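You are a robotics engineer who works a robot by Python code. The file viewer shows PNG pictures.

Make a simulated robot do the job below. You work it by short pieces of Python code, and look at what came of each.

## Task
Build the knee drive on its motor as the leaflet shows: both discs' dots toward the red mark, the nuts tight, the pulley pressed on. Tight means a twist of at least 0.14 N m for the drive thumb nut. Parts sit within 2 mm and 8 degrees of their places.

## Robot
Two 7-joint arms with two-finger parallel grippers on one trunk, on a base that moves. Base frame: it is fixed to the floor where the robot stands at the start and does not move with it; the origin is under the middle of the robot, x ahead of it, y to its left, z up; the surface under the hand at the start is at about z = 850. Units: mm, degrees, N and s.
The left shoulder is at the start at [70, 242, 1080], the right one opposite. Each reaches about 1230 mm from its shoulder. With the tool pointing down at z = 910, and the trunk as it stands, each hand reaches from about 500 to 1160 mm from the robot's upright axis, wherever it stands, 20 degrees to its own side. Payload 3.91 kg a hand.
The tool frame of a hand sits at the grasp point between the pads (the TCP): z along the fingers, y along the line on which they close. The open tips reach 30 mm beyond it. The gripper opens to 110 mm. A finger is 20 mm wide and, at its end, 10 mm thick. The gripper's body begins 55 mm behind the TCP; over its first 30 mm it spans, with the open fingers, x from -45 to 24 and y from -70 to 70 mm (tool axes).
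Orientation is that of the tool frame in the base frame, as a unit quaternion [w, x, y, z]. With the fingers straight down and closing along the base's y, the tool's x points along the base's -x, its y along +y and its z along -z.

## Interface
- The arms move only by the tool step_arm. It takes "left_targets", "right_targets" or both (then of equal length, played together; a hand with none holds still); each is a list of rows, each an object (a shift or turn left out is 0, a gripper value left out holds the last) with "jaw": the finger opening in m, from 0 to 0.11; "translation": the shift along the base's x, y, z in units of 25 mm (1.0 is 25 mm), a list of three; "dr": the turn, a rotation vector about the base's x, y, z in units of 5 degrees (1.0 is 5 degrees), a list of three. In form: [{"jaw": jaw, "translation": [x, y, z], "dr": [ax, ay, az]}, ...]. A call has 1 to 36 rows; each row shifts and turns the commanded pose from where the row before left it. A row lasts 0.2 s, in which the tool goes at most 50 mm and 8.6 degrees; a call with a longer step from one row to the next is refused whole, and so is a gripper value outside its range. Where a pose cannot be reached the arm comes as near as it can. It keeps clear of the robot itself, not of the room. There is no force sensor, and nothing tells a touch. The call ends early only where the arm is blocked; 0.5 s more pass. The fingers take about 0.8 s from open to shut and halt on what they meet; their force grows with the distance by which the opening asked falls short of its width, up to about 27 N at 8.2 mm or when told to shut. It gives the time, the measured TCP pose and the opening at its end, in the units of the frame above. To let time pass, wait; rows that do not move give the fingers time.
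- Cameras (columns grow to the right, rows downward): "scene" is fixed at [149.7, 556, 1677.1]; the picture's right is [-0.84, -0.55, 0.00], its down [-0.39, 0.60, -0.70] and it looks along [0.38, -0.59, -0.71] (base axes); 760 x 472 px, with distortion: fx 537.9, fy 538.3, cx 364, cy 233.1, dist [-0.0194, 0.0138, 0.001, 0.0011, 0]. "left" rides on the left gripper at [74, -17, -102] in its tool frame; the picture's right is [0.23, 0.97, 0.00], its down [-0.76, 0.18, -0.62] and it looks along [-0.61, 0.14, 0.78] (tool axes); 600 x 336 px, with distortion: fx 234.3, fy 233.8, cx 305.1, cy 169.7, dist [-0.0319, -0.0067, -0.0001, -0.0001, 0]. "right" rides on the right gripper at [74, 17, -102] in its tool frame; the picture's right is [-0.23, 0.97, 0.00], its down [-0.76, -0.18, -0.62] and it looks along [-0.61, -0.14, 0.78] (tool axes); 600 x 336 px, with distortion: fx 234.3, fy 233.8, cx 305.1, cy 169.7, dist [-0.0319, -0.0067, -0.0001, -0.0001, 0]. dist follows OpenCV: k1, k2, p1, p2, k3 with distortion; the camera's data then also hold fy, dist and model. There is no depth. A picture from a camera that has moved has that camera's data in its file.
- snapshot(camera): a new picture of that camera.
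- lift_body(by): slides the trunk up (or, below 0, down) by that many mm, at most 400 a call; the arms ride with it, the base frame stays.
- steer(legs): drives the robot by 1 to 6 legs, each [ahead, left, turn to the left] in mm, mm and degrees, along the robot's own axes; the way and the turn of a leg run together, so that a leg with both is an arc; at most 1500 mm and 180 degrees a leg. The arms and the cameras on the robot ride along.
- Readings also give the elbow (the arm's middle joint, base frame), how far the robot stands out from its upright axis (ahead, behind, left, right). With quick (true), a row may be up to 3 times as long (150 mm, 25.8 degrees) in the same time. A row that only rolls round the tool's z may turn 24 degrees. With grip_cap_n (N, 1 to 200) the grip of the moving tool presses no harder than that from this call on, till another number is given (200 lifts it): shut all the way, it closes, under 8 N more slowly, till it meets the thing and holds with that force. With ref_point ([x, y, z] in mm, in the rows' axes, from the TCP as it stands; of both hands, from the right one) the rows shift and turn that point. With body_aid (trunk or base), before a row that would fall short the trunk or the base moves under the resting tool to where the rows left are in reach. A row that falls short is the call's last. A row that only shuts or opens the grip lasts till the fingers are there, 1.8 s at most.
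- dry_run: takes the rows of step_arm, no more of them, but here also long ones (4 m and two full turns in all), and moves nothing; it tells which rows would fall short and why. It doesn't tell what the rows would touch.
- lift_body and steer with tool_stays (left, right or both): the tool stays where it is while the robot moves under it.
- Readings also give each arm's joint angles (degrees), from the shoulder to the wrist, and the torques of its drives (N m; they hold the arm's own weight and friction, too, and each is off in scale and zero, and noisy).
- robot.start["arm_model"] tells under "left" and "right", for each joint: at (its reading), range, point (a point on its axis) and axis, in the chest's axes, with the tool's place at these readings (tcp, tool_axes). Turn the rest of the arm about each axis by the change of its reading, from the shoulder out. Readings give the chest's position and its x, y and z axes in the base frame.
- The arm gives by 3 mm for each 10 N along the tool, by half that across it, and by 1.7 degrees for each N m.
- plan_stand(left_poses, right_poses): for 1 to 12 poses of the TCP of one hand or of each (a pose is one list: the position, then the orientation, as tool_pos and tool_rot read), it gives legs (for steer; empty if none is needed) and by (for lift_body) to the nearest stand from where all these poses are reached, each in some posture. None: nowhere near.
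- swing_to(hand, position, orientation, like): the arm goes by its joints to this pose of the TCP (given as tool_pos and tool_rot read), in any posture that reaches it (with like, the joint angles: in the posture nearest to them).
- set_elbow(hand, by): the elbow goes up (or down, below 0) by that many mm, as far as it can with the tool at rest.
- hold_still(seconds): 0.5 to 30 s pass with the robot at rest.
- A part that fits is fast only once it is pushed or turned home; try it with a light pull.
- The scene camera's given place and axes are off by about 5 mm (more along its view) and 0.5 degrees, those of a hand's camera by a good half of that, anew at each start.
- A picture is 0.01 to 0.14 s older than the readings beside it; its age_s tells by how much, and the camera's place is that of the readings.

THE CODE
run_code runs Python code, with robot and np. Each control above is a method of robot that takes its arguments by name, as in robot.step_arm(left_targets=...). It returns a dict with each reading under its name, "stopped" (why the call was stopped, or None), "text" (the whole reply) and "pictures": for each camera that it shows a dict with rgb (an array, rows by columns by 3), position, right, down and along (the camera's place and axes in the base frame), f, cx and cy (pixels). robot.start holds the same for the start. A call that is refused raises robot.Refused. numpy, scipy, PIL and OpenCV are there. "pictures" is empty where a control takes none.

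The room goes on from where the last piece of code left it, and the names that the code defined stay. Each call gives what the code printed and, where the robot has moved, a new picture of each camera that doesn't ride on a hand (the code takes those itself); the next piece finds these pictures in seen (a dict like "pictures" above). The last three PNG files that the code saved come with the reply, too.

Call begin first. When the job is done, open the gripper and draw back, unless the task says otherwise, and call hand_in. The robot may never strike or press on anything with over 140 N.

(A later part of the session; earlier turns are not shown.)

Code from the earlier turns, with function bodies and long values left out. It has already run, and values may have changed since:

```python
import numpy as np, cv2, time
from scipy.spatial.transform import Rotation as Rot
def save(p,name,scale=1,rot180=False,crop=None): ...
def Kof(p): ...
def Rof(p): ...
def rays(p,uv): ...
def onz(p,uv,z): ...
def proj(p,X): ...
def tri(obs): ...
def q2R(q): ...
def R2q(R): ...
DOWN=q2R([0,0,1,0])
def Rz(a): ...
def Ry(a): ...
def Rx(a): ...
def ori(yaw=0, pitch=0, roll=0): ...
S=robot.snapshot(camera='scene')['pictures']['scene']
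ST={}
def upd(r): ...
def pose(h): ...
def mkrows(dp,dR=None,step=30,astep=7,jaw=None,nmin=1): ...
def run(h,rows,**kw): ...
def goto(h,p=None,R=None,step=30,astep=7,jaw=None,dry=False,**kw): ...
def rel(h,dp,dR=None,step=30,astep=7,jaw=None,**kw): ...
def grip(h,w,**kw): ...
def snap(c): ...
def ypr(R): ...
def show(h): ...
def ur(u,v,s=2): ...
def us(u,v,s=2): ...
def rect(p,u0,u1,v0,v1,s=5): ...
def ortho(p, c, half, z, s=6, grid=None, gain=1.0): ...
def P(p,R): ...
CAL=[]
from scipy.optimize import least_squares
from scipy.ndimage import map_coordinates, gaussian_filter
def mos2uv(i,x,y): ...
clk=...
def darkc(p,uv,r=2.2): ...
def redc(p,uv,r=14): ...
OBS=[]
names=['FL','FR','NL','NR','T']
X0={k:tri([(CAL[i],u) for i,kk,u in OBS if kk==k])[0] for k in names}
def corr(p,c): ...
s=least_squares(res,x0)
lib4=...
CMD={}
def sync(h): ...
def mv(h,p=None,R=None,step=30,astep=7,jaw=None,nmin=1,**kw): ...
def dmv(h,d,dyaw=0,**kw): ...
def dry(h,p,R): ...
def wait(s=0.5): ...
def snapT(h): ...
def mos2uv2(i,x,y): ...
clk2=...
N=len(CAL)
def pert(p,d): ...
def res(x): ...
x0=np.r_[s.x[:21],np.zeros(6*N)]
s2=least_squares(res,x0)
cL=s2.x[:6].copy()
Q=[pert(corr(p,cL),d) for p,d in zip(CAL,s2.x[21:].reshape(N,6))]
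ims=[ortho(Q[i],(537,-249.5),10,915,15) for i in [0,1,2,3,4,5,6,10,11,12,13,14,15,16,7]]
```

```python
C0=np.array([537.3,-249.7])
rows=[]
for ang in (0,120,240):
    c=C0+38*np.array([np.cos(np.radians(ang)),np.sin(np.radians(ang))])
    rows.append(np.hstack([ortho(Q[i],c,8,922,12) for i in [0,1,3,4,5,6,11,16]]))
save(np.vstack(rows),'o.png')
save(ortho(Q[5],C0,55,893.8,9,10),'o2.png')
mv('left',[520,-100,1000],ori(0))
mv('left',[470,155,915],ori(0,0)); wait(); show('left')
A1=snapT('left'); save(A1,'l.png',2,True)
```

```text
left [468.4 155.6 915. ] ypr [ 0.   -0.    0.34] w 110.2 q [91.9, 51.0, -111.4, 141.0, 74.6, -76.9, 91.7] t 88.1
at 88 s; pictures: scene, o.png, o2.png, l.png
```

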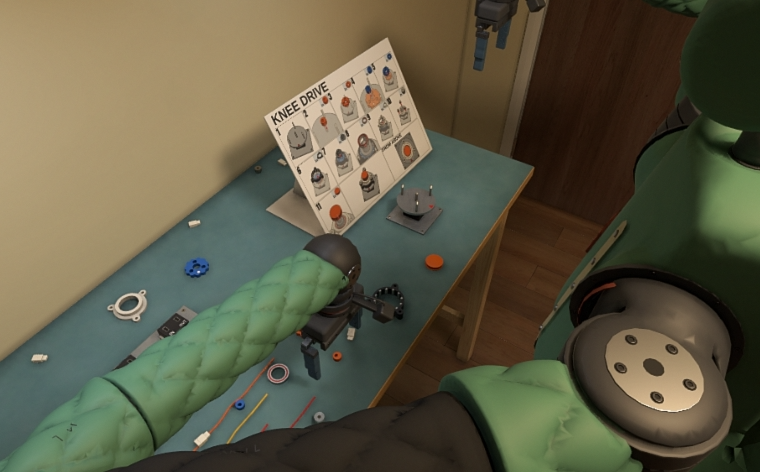

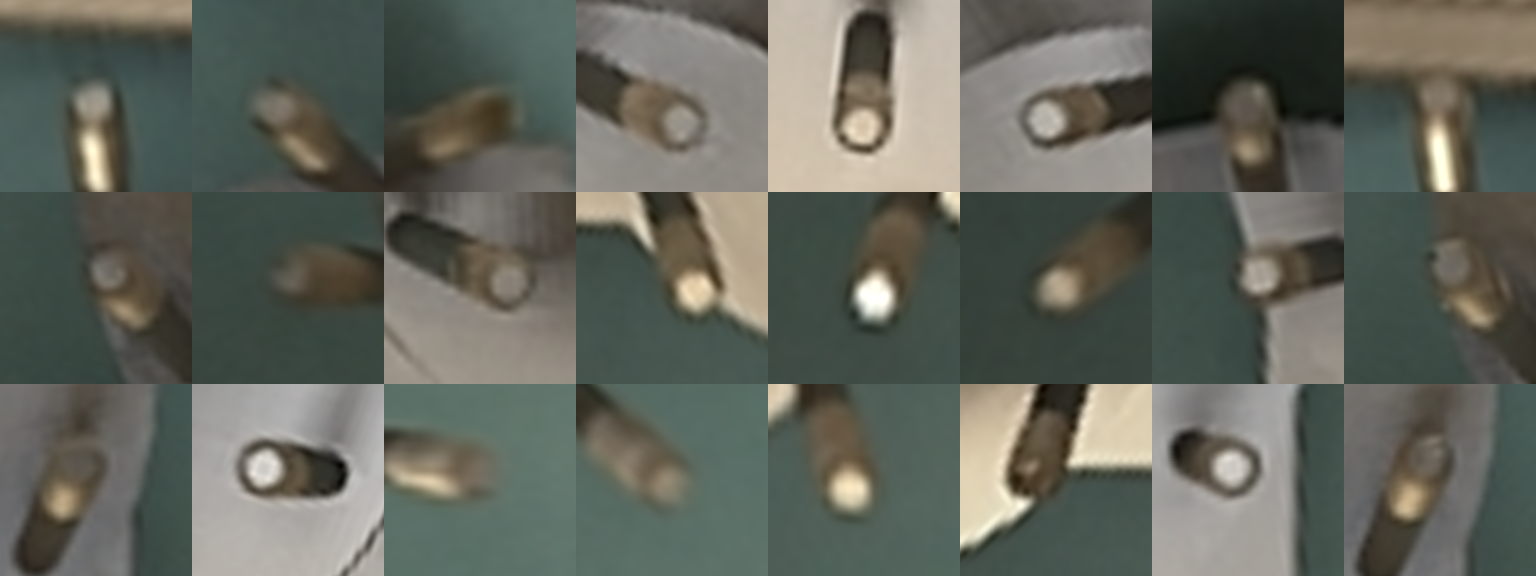

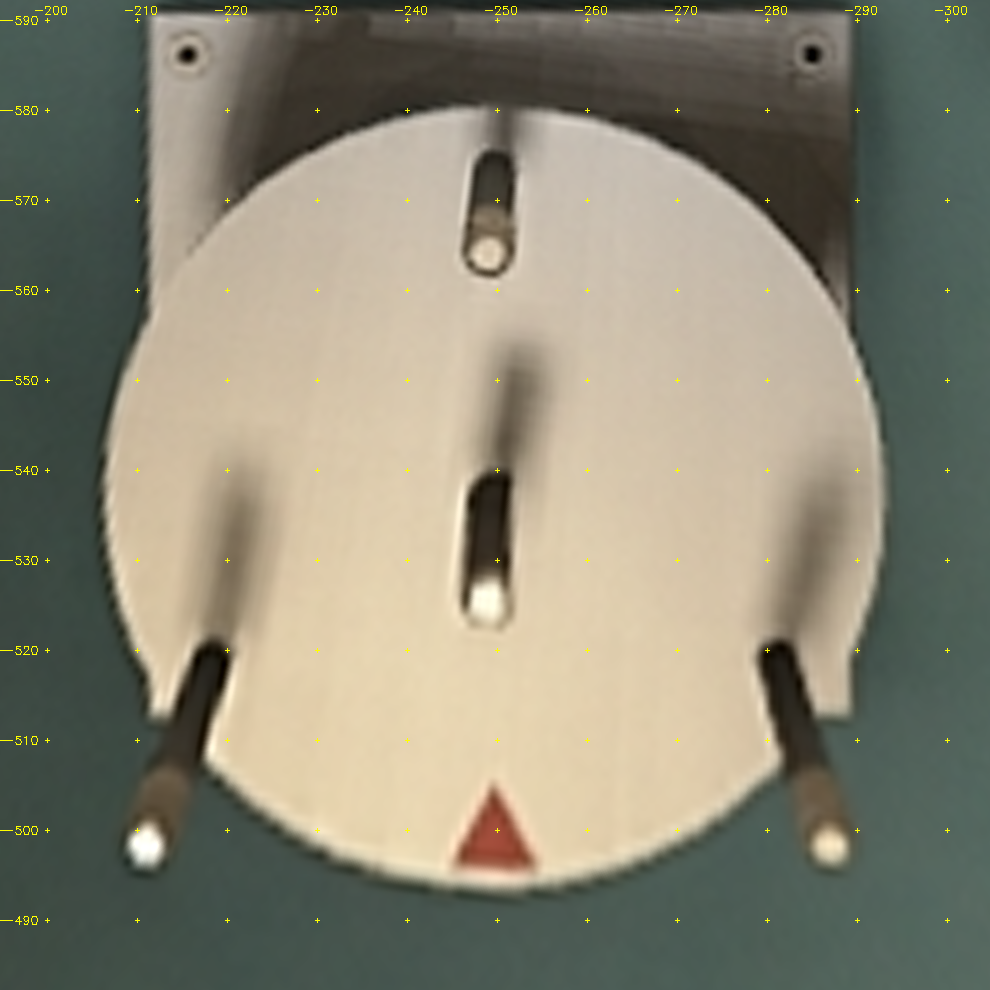

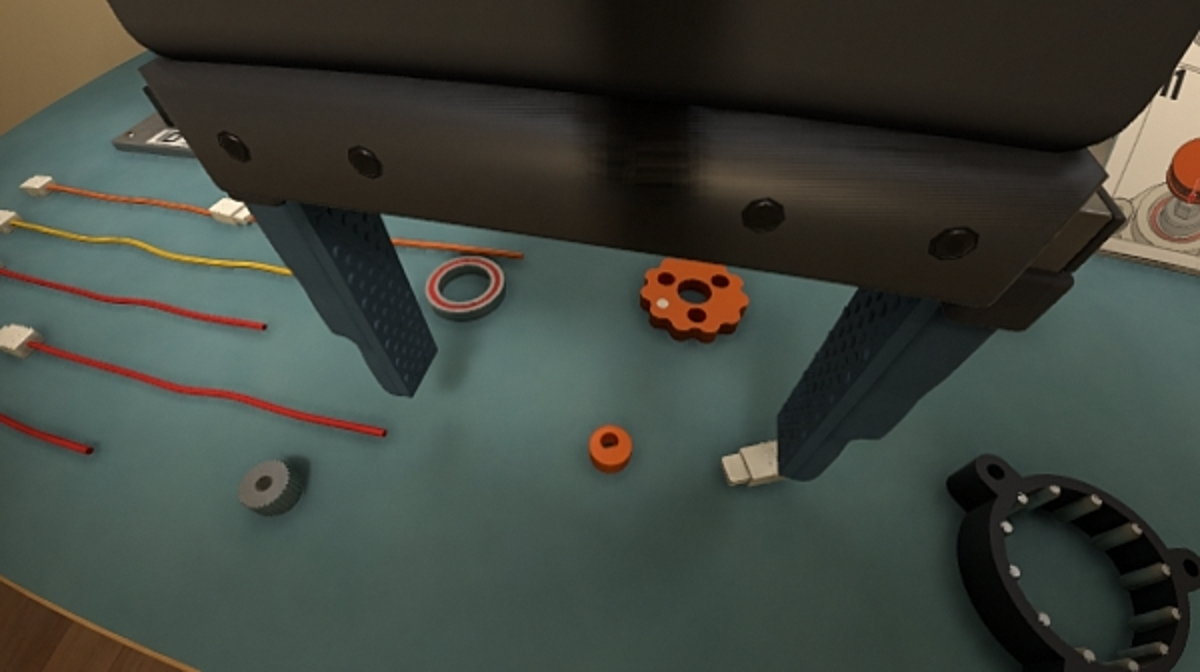

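```python
CA=[A1]
for pos,R in [([485,155,905],ori(0,-25)),([475,155,915],ori(-90,0)),([475,155,915],ori(-170,0))]:
    t=dry('left',pos,R)
    if 'every' not in t: print(t); continue
    mv('left',pos,R,astep=8); wait(); CA.append(snapT('left')); show('left')
CAc=[corr(p,cL) for p in CA]
c=onz(CAc[0],ur(611,444),858); print(c)
save(np.vstack([np.hstack([ortho(p,c,14,z,13,5) for p in CAc]) for z in (858,854)]),'o.png')
```

```text
left [484.3 157.6 906.2] ypr [  0.08 -24.49   0.37] w 110.2 q [90.2, 48.9, -110.0, 129.0, 101.7, -79.5, 76.3] t 90.6
left [474.2 155.9 915.1] ypr [-89.84   0.24   0.4 ] w 110.2 q [92.4, 51.0, -112.5, 140.2, 74.0, -75.3, 1.2] t 93.9
left [474.6 156.4 914.8] ypr [-170.13    0.39    0.54] w 110.2 q [97.4, 49.6, -118.0, 140.0, 75.5, -71.5, -78.6] t 96.8
[470.81 151.39 858.  ]
at 97 s; pictures: scene, o.png
```

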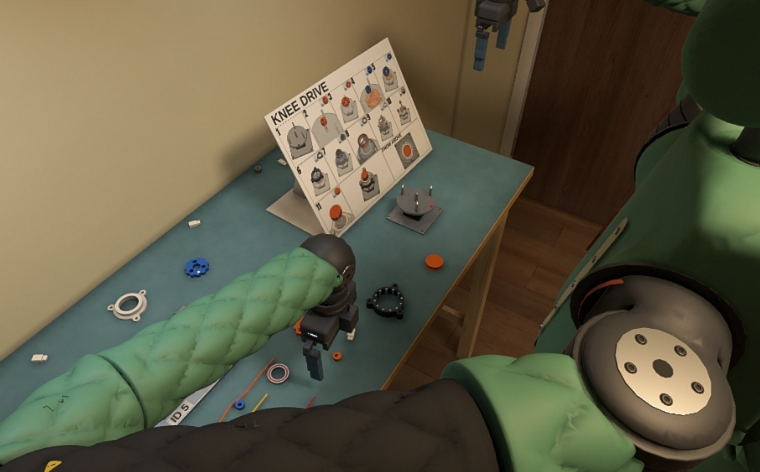

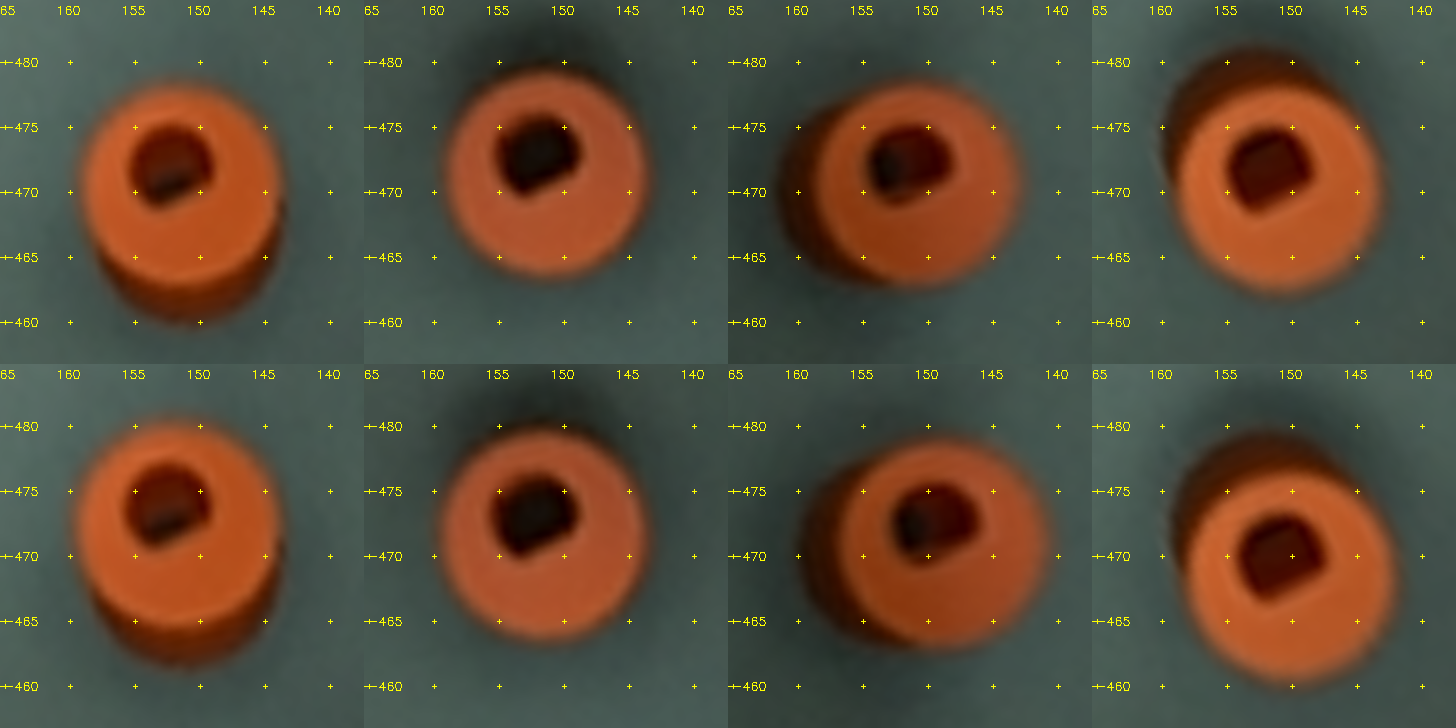

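```python
lib5=r'''
from scipy.optimize import least_squares
from scipy.ndimage import map_coordinates, gaussian_filter
def corr(p,c):
    q=dict(p); R=Rof(p); q['position']=p['position']+R@c[:3]
    R2_=R@Rot.from_rotvec(c[3:6],degrees=True).as_matrix()
    q['right'],q['down'],q['along']=R2_.T; return q
def pert(p,d):
    q=dict(p); q['position']=p['position']+d[:3]
    R=Rot.from_rotvec(d[3:6],degrees=True).as_matrix()@Rof(p)
    q['right'],q['down'],q['along']=R.T; return q
def cs(a): a=np.radians(a); return np.stack([np.cos(a),np.sin(a)],-1)
def circ(c,r,z,angs):
    n=cs(np.asarray(angs,float)); return np.c_[np.asarray(c)[:2]+r*n,np.full(len(n),z)],np.c_[n,np.zeros(len(n))]
def dshape(c,r,f,a,z,n=36):
    # D hole: radius r, flat at distance f in direction a
    h=np.degrees(np.arccos(f/r)); P,Nn=circ(c,r,z,np.linspace(a+h+18,a+360-h-18,n))
    t=np.linspace(-1,1,9)*np.sqrt(r*r-f*f)*0.6; u=cs(a); v=cs(a+90)
    F=np.c_[np.asarray(c)[:2]+f*u+t[:,None]*v,np.full(9,z)]
    return np.r_[P,F],np.r_[Nn,np.tile(np.r_[u,0],(9,1))]
def chan(p,w):
    a=p['rgb'].astype(float)
    if w is None: return a
    return (a@np.array(w,float))[...,None]
def edges(p,P,Nn,srch=2.0,w=None,sign=0,minstr=4):
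    # returns image edge points, image normals, strength
    a=chan(p,w); u=proj(p,P)
    T=np.cross(Nn,[0,0,1.]); t=proj(p,P+0.1*T)-u; t/=np.linalg.norm(t,axis=1,keepdims=True)
    n=np.c_[-t[:,1],t[:,0]]; n*=np.sign(((proj(p,P+0.1*Nn)-u)*n).sum(1))[:,None]
    d=np.arange(-srch-1,srch+1.01,0.1)
    pr=0
    for o in(-0.6,0,0.6):
        G=u[:,None,:]+d[None,:,None]*n[:,None,:]+o*t[:,None,:]
        pr=pr+np.stack([map_coordinates(a[...,k],[G[...,1],G[...,0]],order=3,mode='nearest') for k in range(a.shape[2])],-1)/3
    g=pr[:,12:]-pr[:,:-12]; dd=d[6:-6]
    g=np.linalg.norm(g,axis=2) if sign==0 else g[...,0]*sign
    k=g.argmax(1); st=g.max(1)
    ok=(k>1)&(k<len(dd)-2)&(st>minstr)&(u[:,0]>3)&(u[:,0]<a.shape[1]-4)&(u[:,1]>3)&(u[:,1]<a.shape[0]-4)
    return u+dd[k][:,None]*n,n,ok
def fit(model,x0,sig,srchs=(3,2,1.5),es=0.2,verbose=True):
    # model(x) -> list of (pic,P,N,opts)
    x0=np.array(x0,float); x=x0.copy(); sig=np.array(sig,float)
    for sr in srchs:
        E=[edges(p,P,Nn,sr,**o) for p,P,Nn,o in model(x)]
        def res(x):
            return np.r_[np.concatenate([(((proj(p,P)-e)*n).sum(1))[ok] for (p,P,Nn,o),(e,n,ok) in zip(model(x),E)])/es,(x-x0)/sig]
        s=least_squares(res,x,loss='soft_l1',x_scale=np.minimum(sig,1)); x=s.x
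    r=s.fun[:-len(x)]*es
    if verbose: print('fit',x,'n',len(r),'of',sum(len(e[2]) for e in E),'mad',round(float(np.median(abs(r))),2))
    return x
def overlay(im,c,half,z,s,p,P,col=(0,255,255)):
    hx,hy=(half,half) if np.isscalar(half) else half
    im=np.ascontiguousarray(im); o=p['position']; P=np.asarray(P,float).reshape(-1,3)
    X=o+(P-o)*((z-o[2])/(P[:,2]-o[2]))[:,None]
    for x in X: cv2.circle(im,(int(round((c[1]+hy-x[1])*s-0.5)),int(round((c[0]+hx-x[0])*s-0.5))),1,col,-1)
    return im
def view(p,c,half,z,s,Ps=(),grid=None,gain=1.0):
    im=ortho(p,c,half,z,s,grid,gain)
    for P,col in zip(Ps,[(0,255,255),(255,0,255),(0,255,0),(255,255,0),(255,255,255)]*3): im=overlay(im,c,half,z,s,p,P,col)
    return im
'''
open('lib5.py','w').write(lib5); exec(lib5)
RED=dict(w=(1,0,0))
def camtop(p,x):
    # x: cx,cy,z,ang, R, ecc, r, f
    P1,N1=circ(x[:2],x[4],x[2],np.arange(0,360,8))
    P2,N2=dshape(x[:2]-x[5]*cs(x[3]),x[6],x[7],x[3],x[2])
    return [(p,P1,N1,dict(w=(1,0,0),sign=-1)),(p,P2,N2,dict(w=(1,0,0),sign=1))]
for p in CAc:
    x=fit(lambda x:camtop(p,x),[470.8,151.2,858.3,-153,7.8,1.4,3.3,2.3],[2,2,.001,20,1,1,1,1],srchs=(2,1.5,1))
xc=fit(lambda x:sum([camtop(p,x) for p in CAc],[]),[470.8,151.2,858.3,-153,7.8,1.4,3.3,2.3],[2,2,2,20,1,1,1,1],srchs=(2,1.5,1.5))
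# camera in tool
tt=[p['tR'].inv().apply(p['position']-p['tp']) for p in CAL+CA]; print(np.mean(tt,0),np.std(tt,0))
Rct=Rot.from_matrix([p['tR'].inv().as_matrix()@Rof(p) for p in CAL+CA]).mean(); print(Rct.as_matrix().T)
for p in CAL[10:]+CA:
    Rt=Rot.from_matrix(Rof(p))*Rct.inv(); t=p['position']-Rt.apply([74,-17,-102])
    print(t-p['cmd'][0],p['tp']-p['cmd'][0],(Rt*p['cmd'][1].inv()).as_rotvec(degrees=True))
```

```text
<string>:17: RuntimeWarning: invalid value encountered in arccos
<string>:18: RuntimeWarning: invalid value encountered in sqrt
fit [ 470.28  151.41  858.3  -152.45    7.5     1.64    3.21    2.36] n 90 of 90 mad 0.01
fit [ 471.4   151.32  858.3  -154.51    7.56    1.41    3.19    2.2 ] n 90 of 90 mad 0.1
fit [ 470.54  151.    858.3  -158.45    7.58    1.47    3.24    2.3 ] n 90 of 90 mad 0.1
fit [ 470.47  151.07  858.3  -151.14    7.64    1.5     3.25    2.39] n 90 of 90 mad 0.03
fit [ 470.59  151.19  858.51 -154.41    7.56    1.52    3.2     2.39] n 360 of 360 mad 0.2
[  73.83  -16.89 -102.09] [0.94 1.58 0.97]
[[ 0.23  0.97 -0.  ]
 [-0.76  0.18 -0.62]
 [-0.61  0.14  0.78]]
[-0.14  1.54  0.41] [1.2 0.7 0.8] [ 0.11 -0.13  0.17]
[1.73 1.83 0.96] [-0.1 -0.6  0.8] [ 0.13 -0.13 -0.06]
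[-0.45  0.87 -0.65] [ 0.2 -1.3 -0.5] [ 0.4  -0.23 -0.11]
[-0.96  1.37  0.78] [-1.   1.1  0.3] [ 0.63 -0.24  0.05]
[-0.3   1.23 -0.24] [-1.3 -0.3 -0.9] [-0.03 -0.21  0.14]
[0.75 2.07 0.86] [-0.7  0.4  1.6] [0.55 0.3  0.26]
[0.   0.7  0.43] [-1.1  1.2  0.5] [ 0.57 -0.35  0.07]
[-1.27  2.27  0.47] [-1.6  0.6  0. ] [ 0.27 -0.07  0.  ]
[0.33 2.41 0.87] [-0.7  2.6  1.2] [ 0.27 -0.48 -0.15]
[-1.    1.31 -0.36] [-0.8  0.9  0.1] [-0.41 -0.36  0.13]
[-0.61  2.64  1.03] [-0.4  1.4 -0.2] [-0.45  0.33 -0.03]
at 97 s; pictures: none, as the robot has not moved
```

```python
lib6=r'''
CT={'left':np.array([74,-17,-102.]),'right':np.array([74,17,-102.])}
def toolof(p):
    # tool pose from the (raw or refined, corrected) camera pose
    h=p['h']; c=CC[h]
    Rc=Rof(p)@Rot.from_rotvec(c[3:6],degrees=True).as_matrix().T
    pos=p['position']-Rc@c[:3]
    Rt=Rot.from_matrix(Rc)*RCT[h].inv()
    return pos-Rt.apply(CT[h]),Rt
def atpose(p,t,Rt):
    # the picture with the corrected camera put where it is for tool pose t,Rt
    h=p['h']; q=dict(p); q['position']=np.asarray(t,float)+Rt.apply(CT[h]); q['right'],q['down'],q['along']=(Rt*RCT[h]).as_matrix().T
    return corr(q,CC[h])
def hand(p): return atpose(p,np.zeros(3),DOWN)
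def look(h='left',w=0.5):
    if w: wait(w)
    return corr(snapT(h),CC[h])
'''
open('lib6.py','w').write(lib6); exec(lib6)
RCT={'left':Rct}; CC={'left':cL,'right':np.zeros(6)}
M=Rct.as_matrix(); F=np.diag([1,-1,1.]); RCT['right']=Rot.from_matrix(F@M@np.diag([-1,1,1.]))
print(RCT['right'].as_matrix().T)
for p in CAL+CA: p['h']='left'
ee=[];er=[]
for p in CAL[10:]+CA:
    t,Rt=toolof(corr(p,cL)); ee.append(t-p['cmd'][0]); er.append((p['cmd'][1].inv()*Rt).as_rotvec(degrees=True))
print(np.mean(ee,0),np.std(ee,0),np.mean(er,0),np.std(er,0))
CMD['left']=(CMD['left'][0]+np.mean(ee,0),CMD['left'][1]*Rot.from_rotvec(np.mean(er,0),degrees=True))
mv('left',[471,151,915],ori(-63+0),astep=8)
FP={}
for w in (70,30):
    grip('left',w); FP[w]=look(); print(ST['left_width'])
ims=[]
for w,p in FP.items():
    h=hand(p); Ps=[]
    for sy in(-1,1):
        Ps.append([[x,sy*w/2,z] for x in(-10,10) for z in np.arange(-30,0,2)]+[[x,sy*w/2,-30] for x in np.arange(-10,10,2)])
    ims.append(view(h,(0,0),(30,55),-30,10,Ps,10,1.5))
save(np.vstack(ims),'o.png')
```

```text
[[-0.23  0.97  0.  ]
 [-0.76 -0.18 -0.62]
 [-0.61 -0.14  0.78]]
[-0.17  1.66  0.41] [0.83 0.61 0.55] [-0.37 -0.25 -0.02] [0.17 0.14 0.06]
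70.0
29.9
at 103 s; pictures: scene, o.png
```

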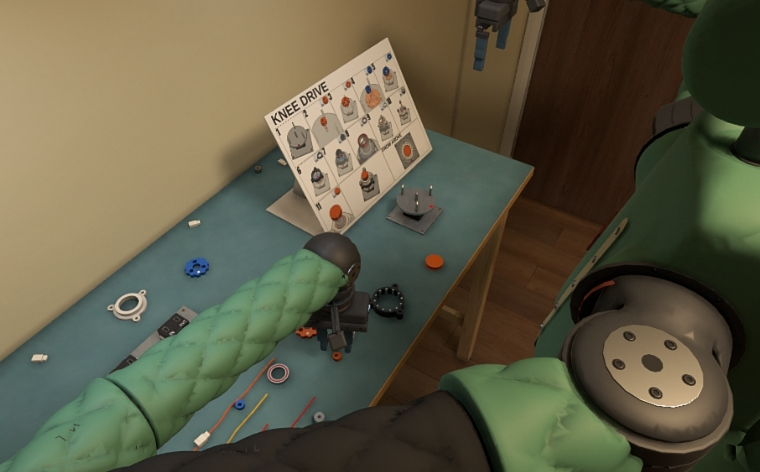

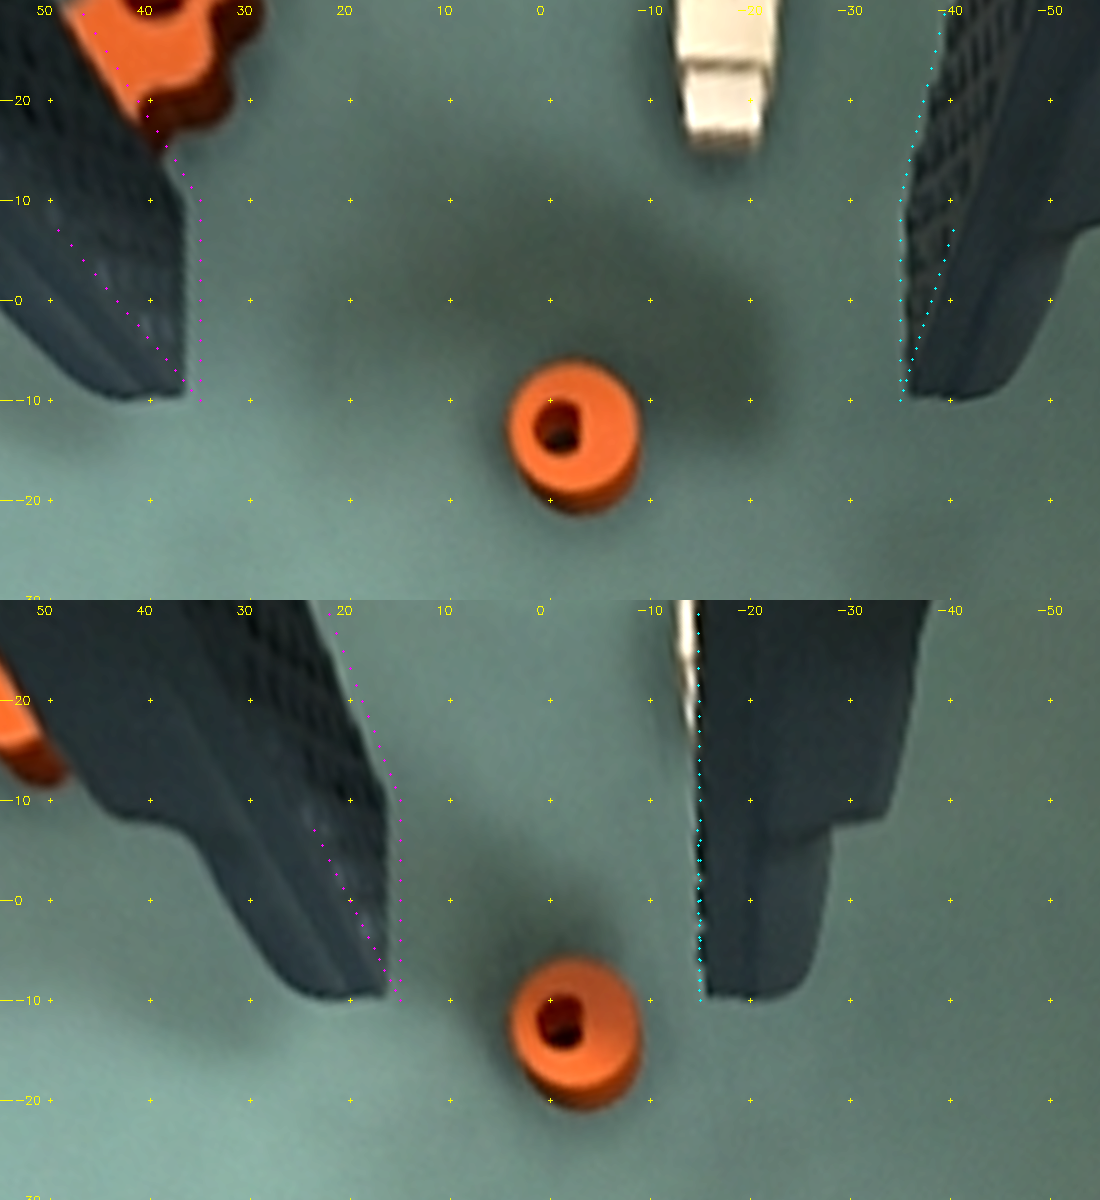

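```python
def botarc(p,c,r,z,span=50):
    a=np.degrees(np.arctan2(*(p['position'][:2]-c[:2])[::-1])); return circ(c,r,z,np.linspace(a-span,a+span,15))
for p in [CAc[0],CAc[2],CAc[3]]:
    x=fit(lambda x:camtop(p,x)+[(p,*botarc(p,x[:2],x[4],x[2]-x[8]),dict(w=(0,1,0),sign=1))],list(xc)+[7],[2,2,.001,20,1,1,1,1,3],srchs=(2,1.5,1))
mv('left',[470.6,151.0,895],ori(-63))
mv('left',[470.6,151.0,883],ori(-63),step=6)
p=look(w=1.0); print(toolof(p)[0],ypr(toolof(p)[1])); show('left')
h=hand(p)
x=fit(lambda x:camtop(h,x),[0,0,858.4-883,-90,7.56,1.5,3.2,2.38],[3,3,.001,20,1,1,1,1],srchs=(3,1.5,1))
save(view(h,(0,0),(25,35),-24.6,14,[m[1] for m in camtop(h,x)],5,1.3),'o.png')
```

```text
fit [ 470.17  151.4   858.51 -152.88    7.49    1.65    3.2     2.36    7.73] n 105 of 105 mad 0.02
fit [ 470.55  151.11  858.51 -158.13    7.56    1.44    3.24    2.31    7.64] n 105 of 105 mad 0.1
fit [ 470.57  151.12  858.51 -151.54    7.63    1.48    3.26    2.36    8.14] n 105 of 105 mad 0.03
[469.56 151.64 882.67] [-63.07   0.24  -0.13]
left [471.  150.2 882.1] ypr [-63.18   0.32  -0.08] w 29.9 q [87.0, 50.3, -111.3, 139.1, 70.1, -76.0, 28.5] t 105.1
fit [ -0.07   0.81 -24.6  -96.74   7.56   1.57   3.29   2.44] n 90 of 90 mad 0.03
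at 105 s; pictures: scene, o.png
```

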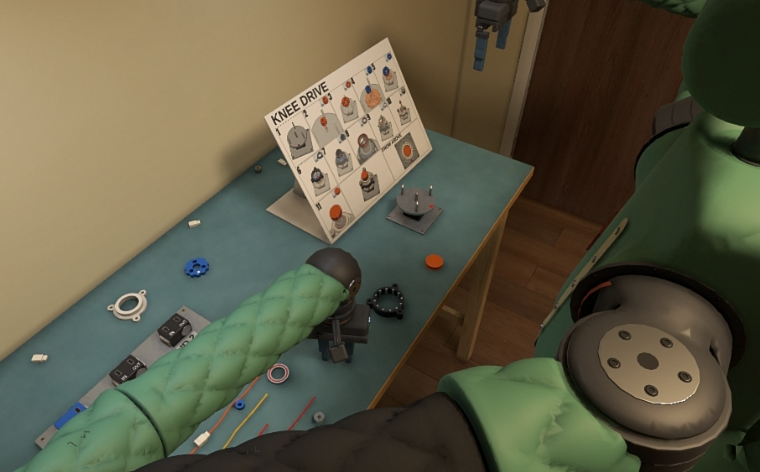

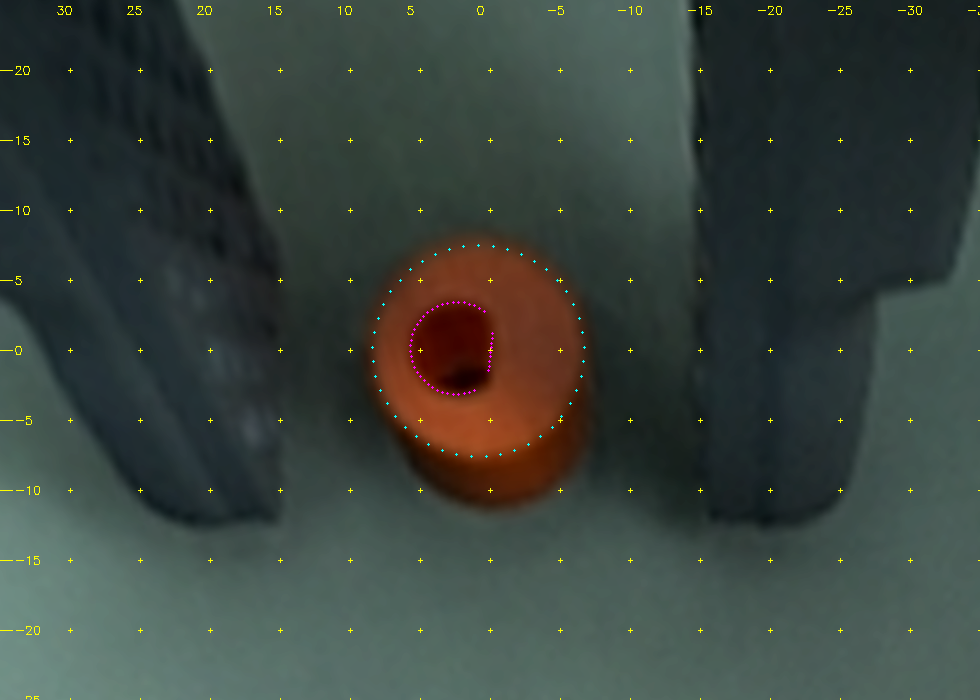

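```python
dmv('left',[0.4,0.2,-0.7])
p0=look()
grip('left',18); grip('left',0); print(ST['left_width'])
p1=look()
print(toolof(p0)[0],toolof(p1)[0])
dmv('left',[0,0,10],step=5); dmv('left',[0,0,50])
p2=look(); print(ST['left_width'])
ims=[]
for p in (p0,p1,p2):
    h=hand(p)
    x=fit(lambda x:camtop(h,x)+[(h,*botarc(h,x[:2],x[4],x[2]-x[8],35),dict(w=(0,1,0),sign=1))],[0,0,-23.8,-92,7.56,1.5,3.2,2.38,8],[3,3,.001,20,1,1,1,1,2],srchs=(3,1.5,1))
    ims.append(view(h,(0,0),(18,18),-23.8,14,[m[1] for m in camtop(h,x)],5,1.3))
save(np.hstack(ims),'o.png')
```

```text
14.1
[470.61 151.9  881.89] [469.82 150.51 882.82]
14.1
fit [ -0.17   0.44 -23.8  -97.3    7.6    1.62   3.28   2.52   7.86] n 105 of 105 mad 0.1
fit [ -0.35   0.05 -23.8  -98.11   7.34   1.37   3.39   2.63   8.22] n 88 of 105 mad 0.13
fit [  -0.92    0.21  -23.8  -126.84    7.18    1.87    3.09    2.03    7.46] n 97 of 105 mad 0.15
at 110 s; pictures: scene, o.png
```

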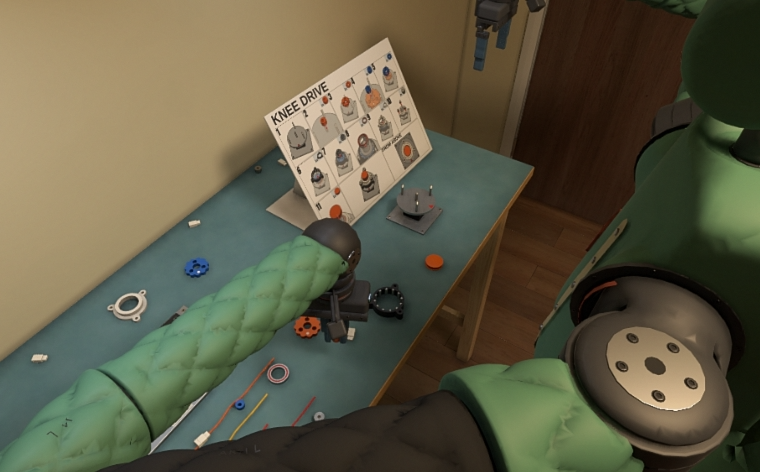

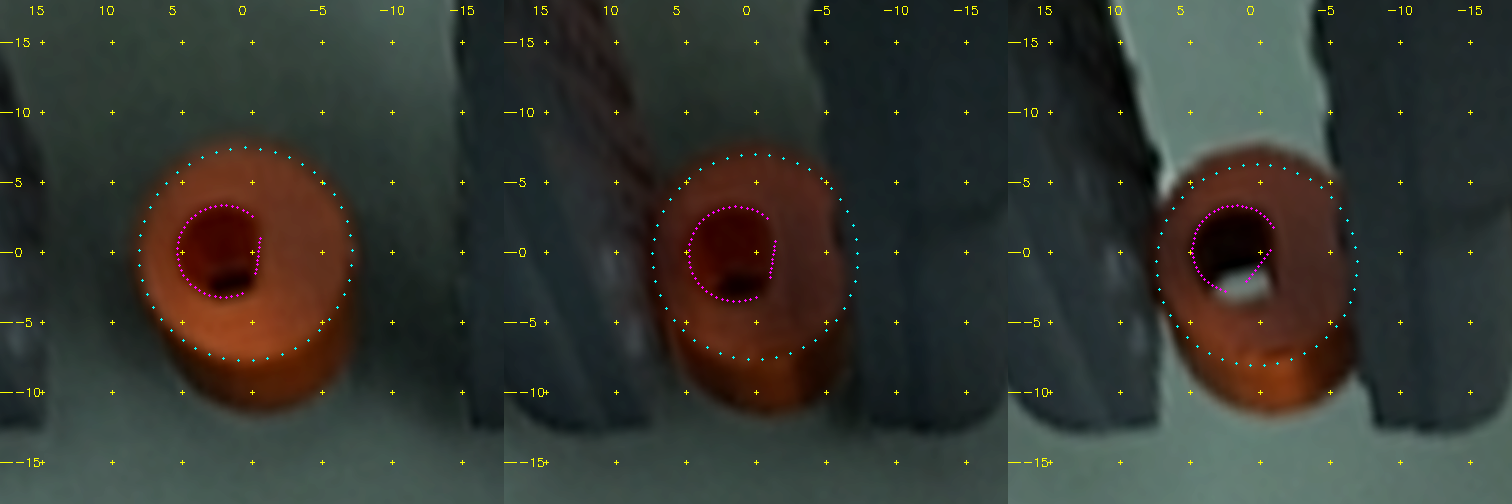

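```python
show('right')
for yaw,pit,d in [(90,40,125),(75,40,125),(60,40,130),(45,40,130),(60,50,130)]:
    R=ori(yaw+13,pit); t=np.r_[C0-d*cs(yaw),930]
    print(yaw,pit,t,t+R.apply(CT['right']),dry('right',t,R))
```

```text
right [ 519.4 -518.8 1149.7] ypr [0.   0.11 0.  ] w 110.2 q [138.5, 90.9, -124.5, 127.3, -82.3, 101.3, -142.6] t 109.9
90 40 [ 537.3 -374.7  930. ] [ 548.24 -497.64  960.57] right hand would fall short: row 2, 3, 4, 5 (row 2: joint 3, 7 at its end (1 is at the shoulder); short by 26.0 mm and 11.0 degrees; another posture of the arm reaches the last pose; with body_aid the robot looks for a place from which the rows are in reach)
75 40 [ 504.95 -370.44  930.  ] [ 483.69 -492.02  960.57] right hand would fall short: row 2, 3, 4 (row 2: joint 7 at its end (1 is at the shoulder); short by 39.0 mm and 14.0 degrees; another posture of the arm reaches the last pose; with body_aid the robot looks for a place from which the rows are in reach)
60 40 [ 472.3  -362.28  930.  ] [ 420.3  -474.22  960.57] right hand would fall short: row 2, 3, 4 (row 2: joint 3, 7 at its end (1 is at the shoulder); short by 11.0 mm and 4.0 degrees; another posture of the arm reaches the last pose; with body_aid the robot looks for a place from which the rows are in reach)
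45 40 [ 445.38 -341.62  930.  ] [ 366.18 -436.29  960.57] every row is in reach
60 50 [ 472.3  -362.28  930.  ] [ 419.29 -477.52  938.88] right hand would fall short: row 2, 3, 4 (row 2: joint 7 at its end (1 is at the shoulder); short by 20.0 mm and 6.0 degrees; another posture of the arm reaches the last pose; with body_aid the robot looks for a place from which the rows are in reach)
at 110 s; pictures: scene
```

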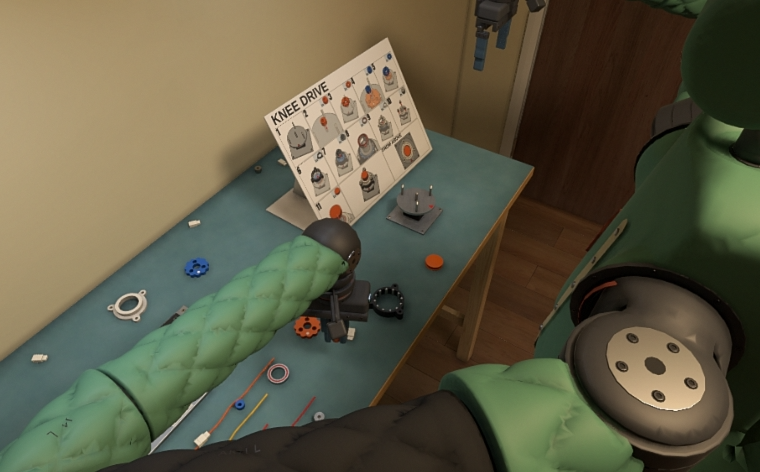

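```python
Ro=ori(58,40); to=np.r_[C0-145*cs(47),930]
print(dry('right',to+[0,0,60],Ro))
mv('right',to+[-10,-20,70],Ro); mv('right',to,Ro); print(ST['text'])
RO=look('right'); save(RO,'r.png',2,True)
```

```text
right hand would fall short: row 2, 3 (row 2: joint 7 at its end (1 is at the shoulder); short by 15.0 mm and 5.0 degrees; the last pose is in reach with the trunk moved by 50.0 mm; with body_aid the robot looks for a place from which the rows are in reach)
dev right [ 37.09 -57.05  64.7 ] 29.26804917550358 time: 111.5
dev right [ 37.99 -56.85  62.2 ] 29.236492840067424 time: 112.5
time: 112.5
left_tool_pos: [469.8, 150.8, 942.0]
left_tool_rot: [-0.001, 0.524, 0.852, -0.001]
left_width: 14.1
left_joint angles: [92.6, 51.2, -107.9, 141.4, 78.3, -78.7, 27.9]
left_joint torques: [34.66, -1.28, 13.66, 4.42, -0.05, 0.18, -0.03]
left_elbow: [437.1, 640.6, 1239.9]
right_tool_pos: [476.4, -412.6, 992.2]
right_tool_rot: [0.182, -0.274, 0.939, 0.1]
right_width: 110.2
right_joint angles: [116.0, 99.5, -123.3, 141.5, -98.1, 64.4, -169.4]
right_joint torques: [10.17, -20.11, 15.34, 4.75, -0.19, -0.33, -0.12]
right_elbow: [26.0, -778.9, 1190.5]
right joints allow a turn about the tool's z of: [340.0, 0.0]
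trunk travel left (down, up): [-679.0, 261.0]
robot x, y, heading: [-2.2, -4.6, 0.0]
stands out: [545.0, 270.0, 728.0, 872.0]
chest position: [6.2, -2.2, 1232.9]
chest axes: [[1.0, -0.0002, -0.006], [0.0002, 1.0, 0.0017], [0.006, -0.0017, 1.0]]
at 113 s; pictures: scene, r.png
```

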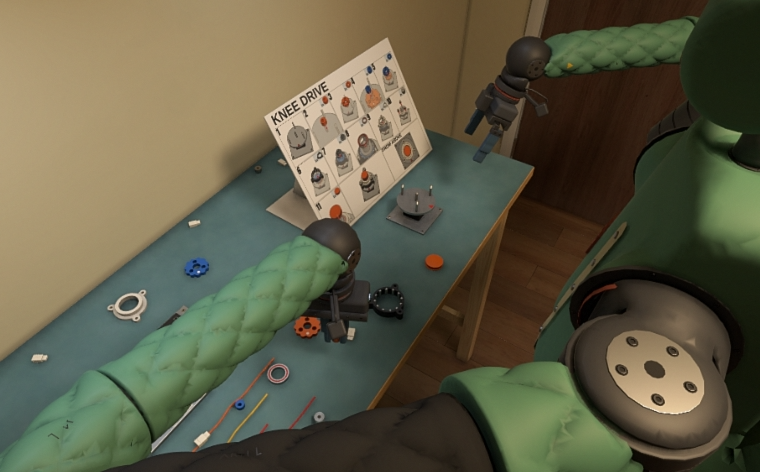

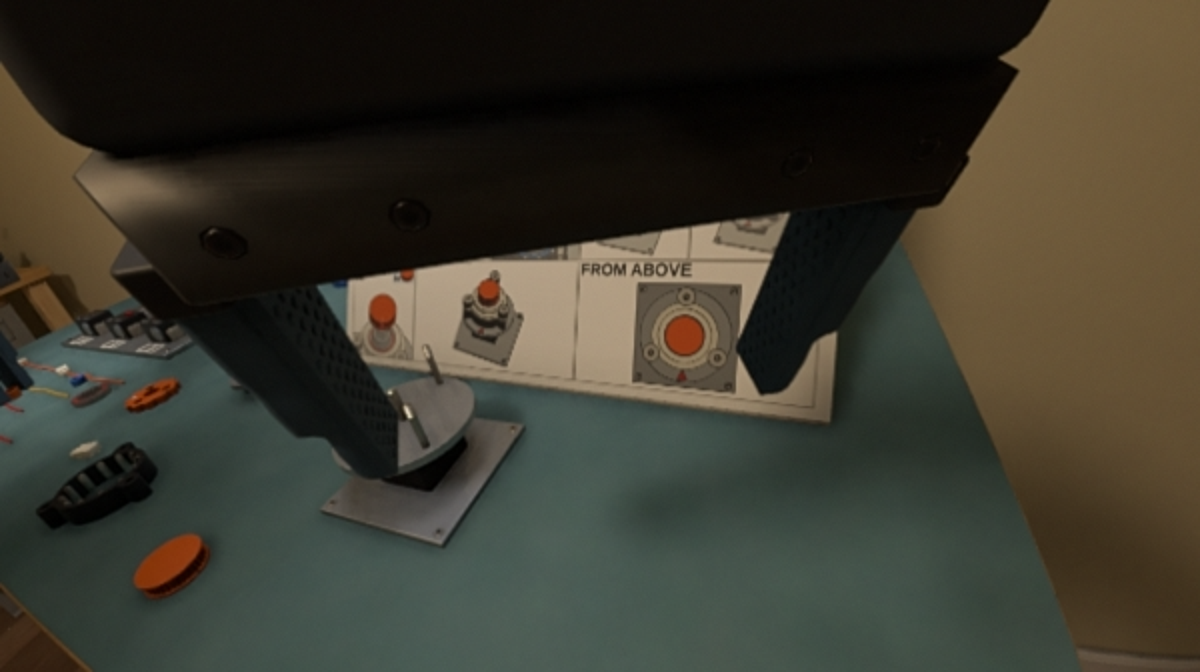

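```python
sync('right')
t=[450,-560,1180]; R=ori(10,25)
print(dry('right',t,R))
mv('right',t,R); show('right')
try:
    r=upd(robot.swing_to(hand='right',position=[480,-520,1130],orientation=R2q(ori(70,35)),like=[100,85,-95,125,80,-55,0]))
    print(r['text'])
except robot.Refused as e: print(e)
sync('right')
```

```text
every row is in reach
right [ 450.9 -559.9 1180.9] ypr [ 9.98 24.81  0.04] w 110.2 q [124.4, 109.4, -99.1, 136.1, -88.4, 90.4, -162.1] t 115.8
time: 122.1
left_tool_pos: [469.8, 150.9, 942.1]
left_tool_rot: [-0.001, 0.524, 0.852, -0.001]
left_width: 14.1
left_joint angles: [92.6, 51.3, -107.9, 141.4, 78.3, -78.7, 27.8]
left_joint torques: [34.1, -0.58, 13.62, 3.35, -0.06, 0.02, -0.15]
left_elbow: [437.1, 640.6, 1239.9]
right_tool_pos: [479.6, -519.1, 1130.2]
right_tool_rot: [0.245, -0.546, 0.782, 0.175]
right_width: 110.2
right_joint angles: [111.8, 105.5, -100.6, 127.4, 117.5, -77.7, -47.6]
right_joint torques: [6.76, -18.87, 16.93, -0.42, 0.26, 0.42, -0.07]
right_elbow: [-26.2, -775.1, 1186.7]
trunk travel left (down, up): [-679.0, 261.0]
robot x, y, heading: [-2.2, -4.6, 0.0]
stands out: [550.0, 270.0, 728.0, 856.0]
chest position: [6.3, -3.1, 1233.3]
chest axes: [[1.0, 0.0, -0.0056], [0.0, 1.0, 0.0021], [0.0056, -0.0021, 1.0]]
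at 122 s; pictures: scene
```

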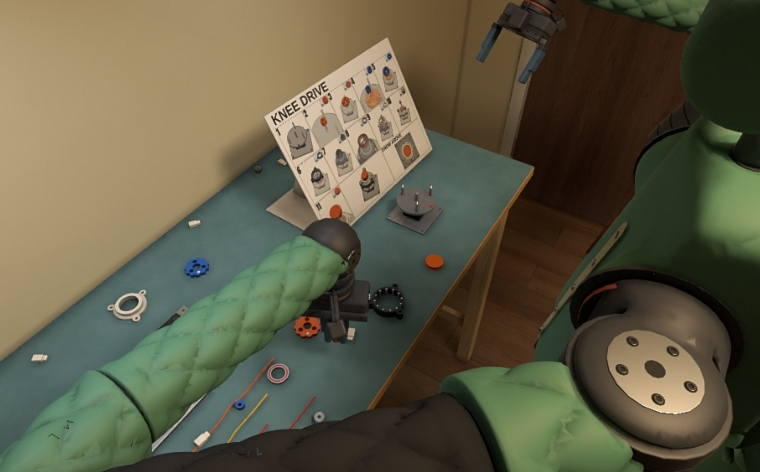

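```python
def smv(h,p=None,R=None,**kw):
    p=CMD[h][0] if p is None else p; R=CMD[h][1] if R is None else R
    t=dry(h,p,R)
    if 'every' not in t: raise RuntimeError(t)
    return mv(h,p,R,**kw)
print(onz(S,us(1100,400),0),onz(S,us(1010,385),0))
Ro=ori(55,42); to=np.r_[C0-140*cs(44),925]
smv('right',to+[-5,-30,70],Ro); smv('right',to,Ro); print(ST['text'])
RO=look('right'); save(RO,'r.png',2,True)
```

```text
[  450.66 -1478.72     0.  ] [  647.11 -1412.71     0.  ]
Traceback (most recent call last):
  File "code27", line 9, in <module>
    smv('right',to+[-5,-30,70],Ro); smv('right',to,Ro); print(ST['text'])
    ~~~^^^^^^^^^^^^^^^^^^^^^^^^^^^
  File "code27", line 5, in smv
    if 'every' not in t: raise RuntimeError(t)
                         ^^^^^^^^^^^^^^^^^^^^^
RuntimeError: right hand would fall short: row 3 (row 3: joint 4 at its end (1 is at the shoulder); short by 17.0 mm and 1.0 degrees; the last pose is in reach with the trunk moved by 50.0 mm; with body_aid the robot looks for a place from which the rows are in reach)
at 122 s; pictures: scene
```

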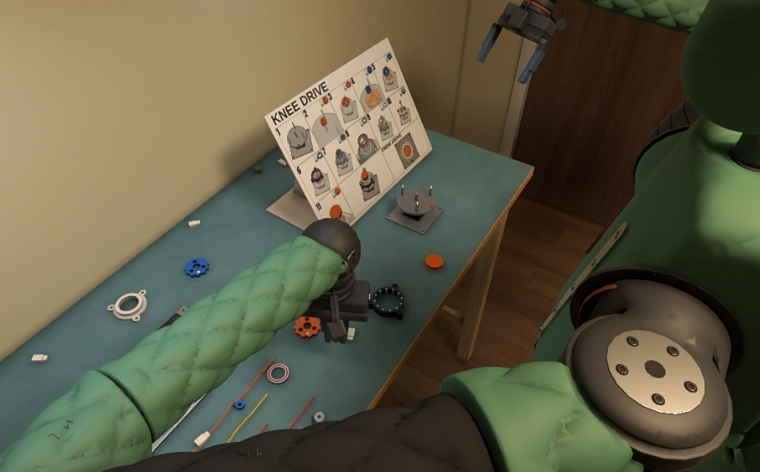

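```python
r=upd(robot.steer(legs=[[-80,-40,0]])); print(r['text'])
pl=look('left'); pr=look('right',0)
CMD['left']=toolof(pl); CMD['right']=toolof(pr)
print(CMD['left'][0],ypr(CMD['left'][1]),CMD['right'][0],ypr(CMD['right'][1]))
smv('right',to+[-5,-30,70],Ro); smv('right',to,Ro); show('right')
RO=look('right'); save(RO,'r.png',2,True)
```

```text
time: 123.8
left_tool_pos: [389.2, 110.9, 942.6]
left_tool_rot: [-0.001, 0.523, 0.852, -0.001]
left_width: 14.1
left_joint angles: [92.5, 51.3, -107.9, 141.2, 78.3, -78.6, 27.7]
left_joint torques: [34.19, -0.59, 13.41, 3.54, 0.1, 0.38, -0.11]
left_elbow: [356.3, 603.4, 1239.3]
right_tool_pos: [401.1, -560.2, 1129.1]
right_tool_rot: [0.246, -0.547, 0.781, 0.175]
right_width: 110.2
right_joint angles: [111.8, 105.3, -100.6, 127.3, 117.4, -77.6, -47.5]
right_joint torques: [5.87, -18.8, 15.82, -1.19, 0.05, 0.45, 0.07]
right_elbow: [-109.0, -814.9, 1185.5]
trunk travel left (down, up): [-679.0, 261.0]
robot x, y, heading: [-80.3, -38.8, -0.2]
stands out: [550.0, 270.0, 727.0, 857.0]
chest position: [-73.2, -44.5, 1232.5]
chest axes: [[1.0, 0.0002, -0.0051], [-0.0002, 1.0, 0.0026], [0.0051, -0.0026, 1.0]]
[389.48 110.71 943.49] [-63.16   0.02  -0.13] [ 400.25 -559.69 1131.94] [69.73 35.1   0.24]
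right [ 436.9 -349.3  923.9] ypr [55.15 41.97 -0.12] w 110.2 q [88.8, 86.6, -113.8, 138.8, 70.4, -31.9, -0.1] t 128.3
at 129 s; pictures: scene, r.png
```

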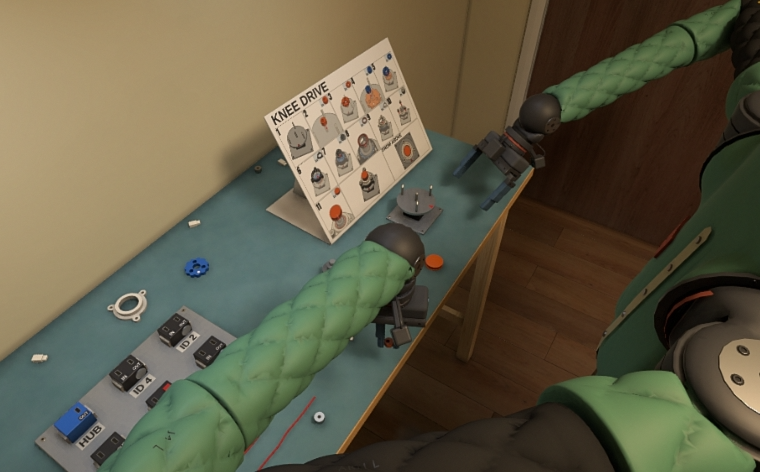

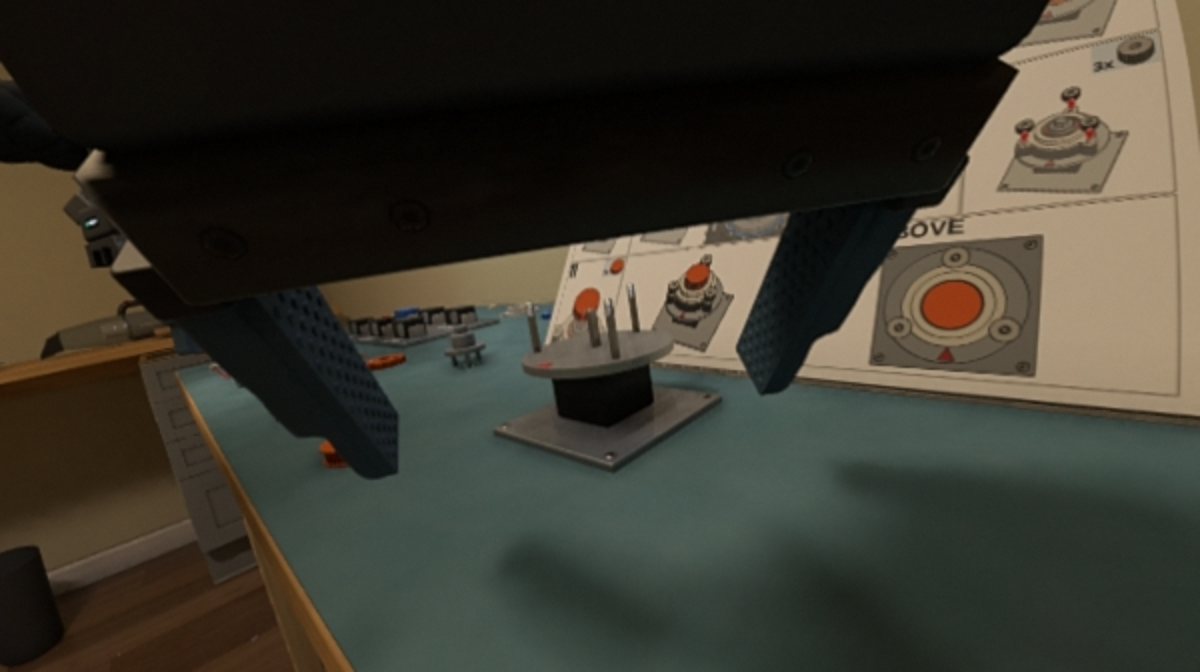

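```python
def res(x):
    D=x[12:].reshape(N,6)
    Qq=[pert(corr(p,x[:6]),d) for p,d in zip(CAL,D)]
    c=x[6:9]; Rm=Rz(x[9])
    X={'FL':c+Rm.apply([42,42,0]),'FR':c+Rm.apply([42,-42,0]),'NL':c+Rm.apply([-42,42,0]),'NR':c+Rm.apply([-42,-42,0]),'T':c+Rm.apply([-x[10],0,x[11]])}
    return np.r_[np.concatenate([proj(Qq[i],X[k])-u for i,k,u in OBS])/0.12,x[:3]/3,x[3:6]/0.4,(D/np.array([.5,.5,.5,.1,.1,.1])).ravel()]
s3=least_squares(res,np.r_[cL,537.3,-249.7,856,0,38,38,np.zeros(6*N)]); print(s3.x[:12],np.std(s3.fun[:2*len(OBS)])*0.12)
cL=s3.x[:6].copy(); CC['left']=cL
Q=[pert(corr(p,cL),d) for p,d in zip(CAL,s3.x[12:].reshape(N,6))]
C0=s3.x[6:8].copy(); ZS=s3.x[8]; ZT=ZS+s3.x[11]; TD=s3.x[10]; MY=s3.x[9]
idx=[0,1,2,3,4,5,6,8,11,13,16]
def faraway(p,c,span):
    a=np.degrees(np.arctan2(*(c[:2]-p['position'][:2])[::-1])); return np.arange(a-span,a+span,3)
xp=fit(lambda x:[(Q[i],*circ(x[:2],x[3],x[2],faraway(Q[i],C0,95)),{}) for i in idx],[*C0,ZT,43],[2,2,2,2])
# tips of studs and shaft
def tipfit(c,z,r,ids):
    return fit(lambda x:[(Q[i],*circ(x[:2],x[3],x[2],np.arange(0,360,20)),dict(w=(.33,.33,.33),sign=-1,minstr=10)) for i in ids],[c[0],c[1],z,r],[2,2,3,.5],srchs=(1.5,1,1))
for ang,ids in((0,[0,1,4,5,6]),(120,[0,3,4,5,6,11]),(240,[1,4,5,11])):
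    x=tipfit(C0+36*cs(ang),924.5,1.5,ids); print(ang,x[:2]-C0,np.linalg.norm(x[:2]-C0))
x=tipfit(C0,915,2,[4,5,6,11,7])
CAc=[corr(dict(p),cL) for p in CA]
xc=fit(lambda x:sum([camtop(p,x) for p in CAc],[]),xc,[2,2,2,20,1,1,1,1],srchs=(2,1.5,1.5))
```

```text
[   0.47    0.58    5.04   -0.1     0.23    0.1   537.31 -249.69  856.36    0.05   37.91   37.89] 0.07974515841946032
fit [ 537.26 -249.73  894.37   43.05] n 652 of 704 mad 0.11
fit [ 573.3  -249.59  924.18    1.39] n 90 of 90 mad 0.1
0 [35.99  0.11] 35.989393020859495
fit [ 519.23 -218.48  924.39    1.44] n 108 of 108 mad 0.19
120 [-18.08  31.21] 36.07107823849015
fit [ 519.3  -280.92  924.43    1.4 ] n 72 of 72 mad 0.2
240 [-18.01 -31.22] 36.04635454580523
fit [ 537.32 -249.44  916.12    1.71] n 89 of 90 mad 0.11
fit [ 470.59  151.2   858.68 -154.44    7.54    1.53    3.19    2.39] n 360 of 360 mad 0.2
at 129 s; pictures: none, as the robot has not moved
```

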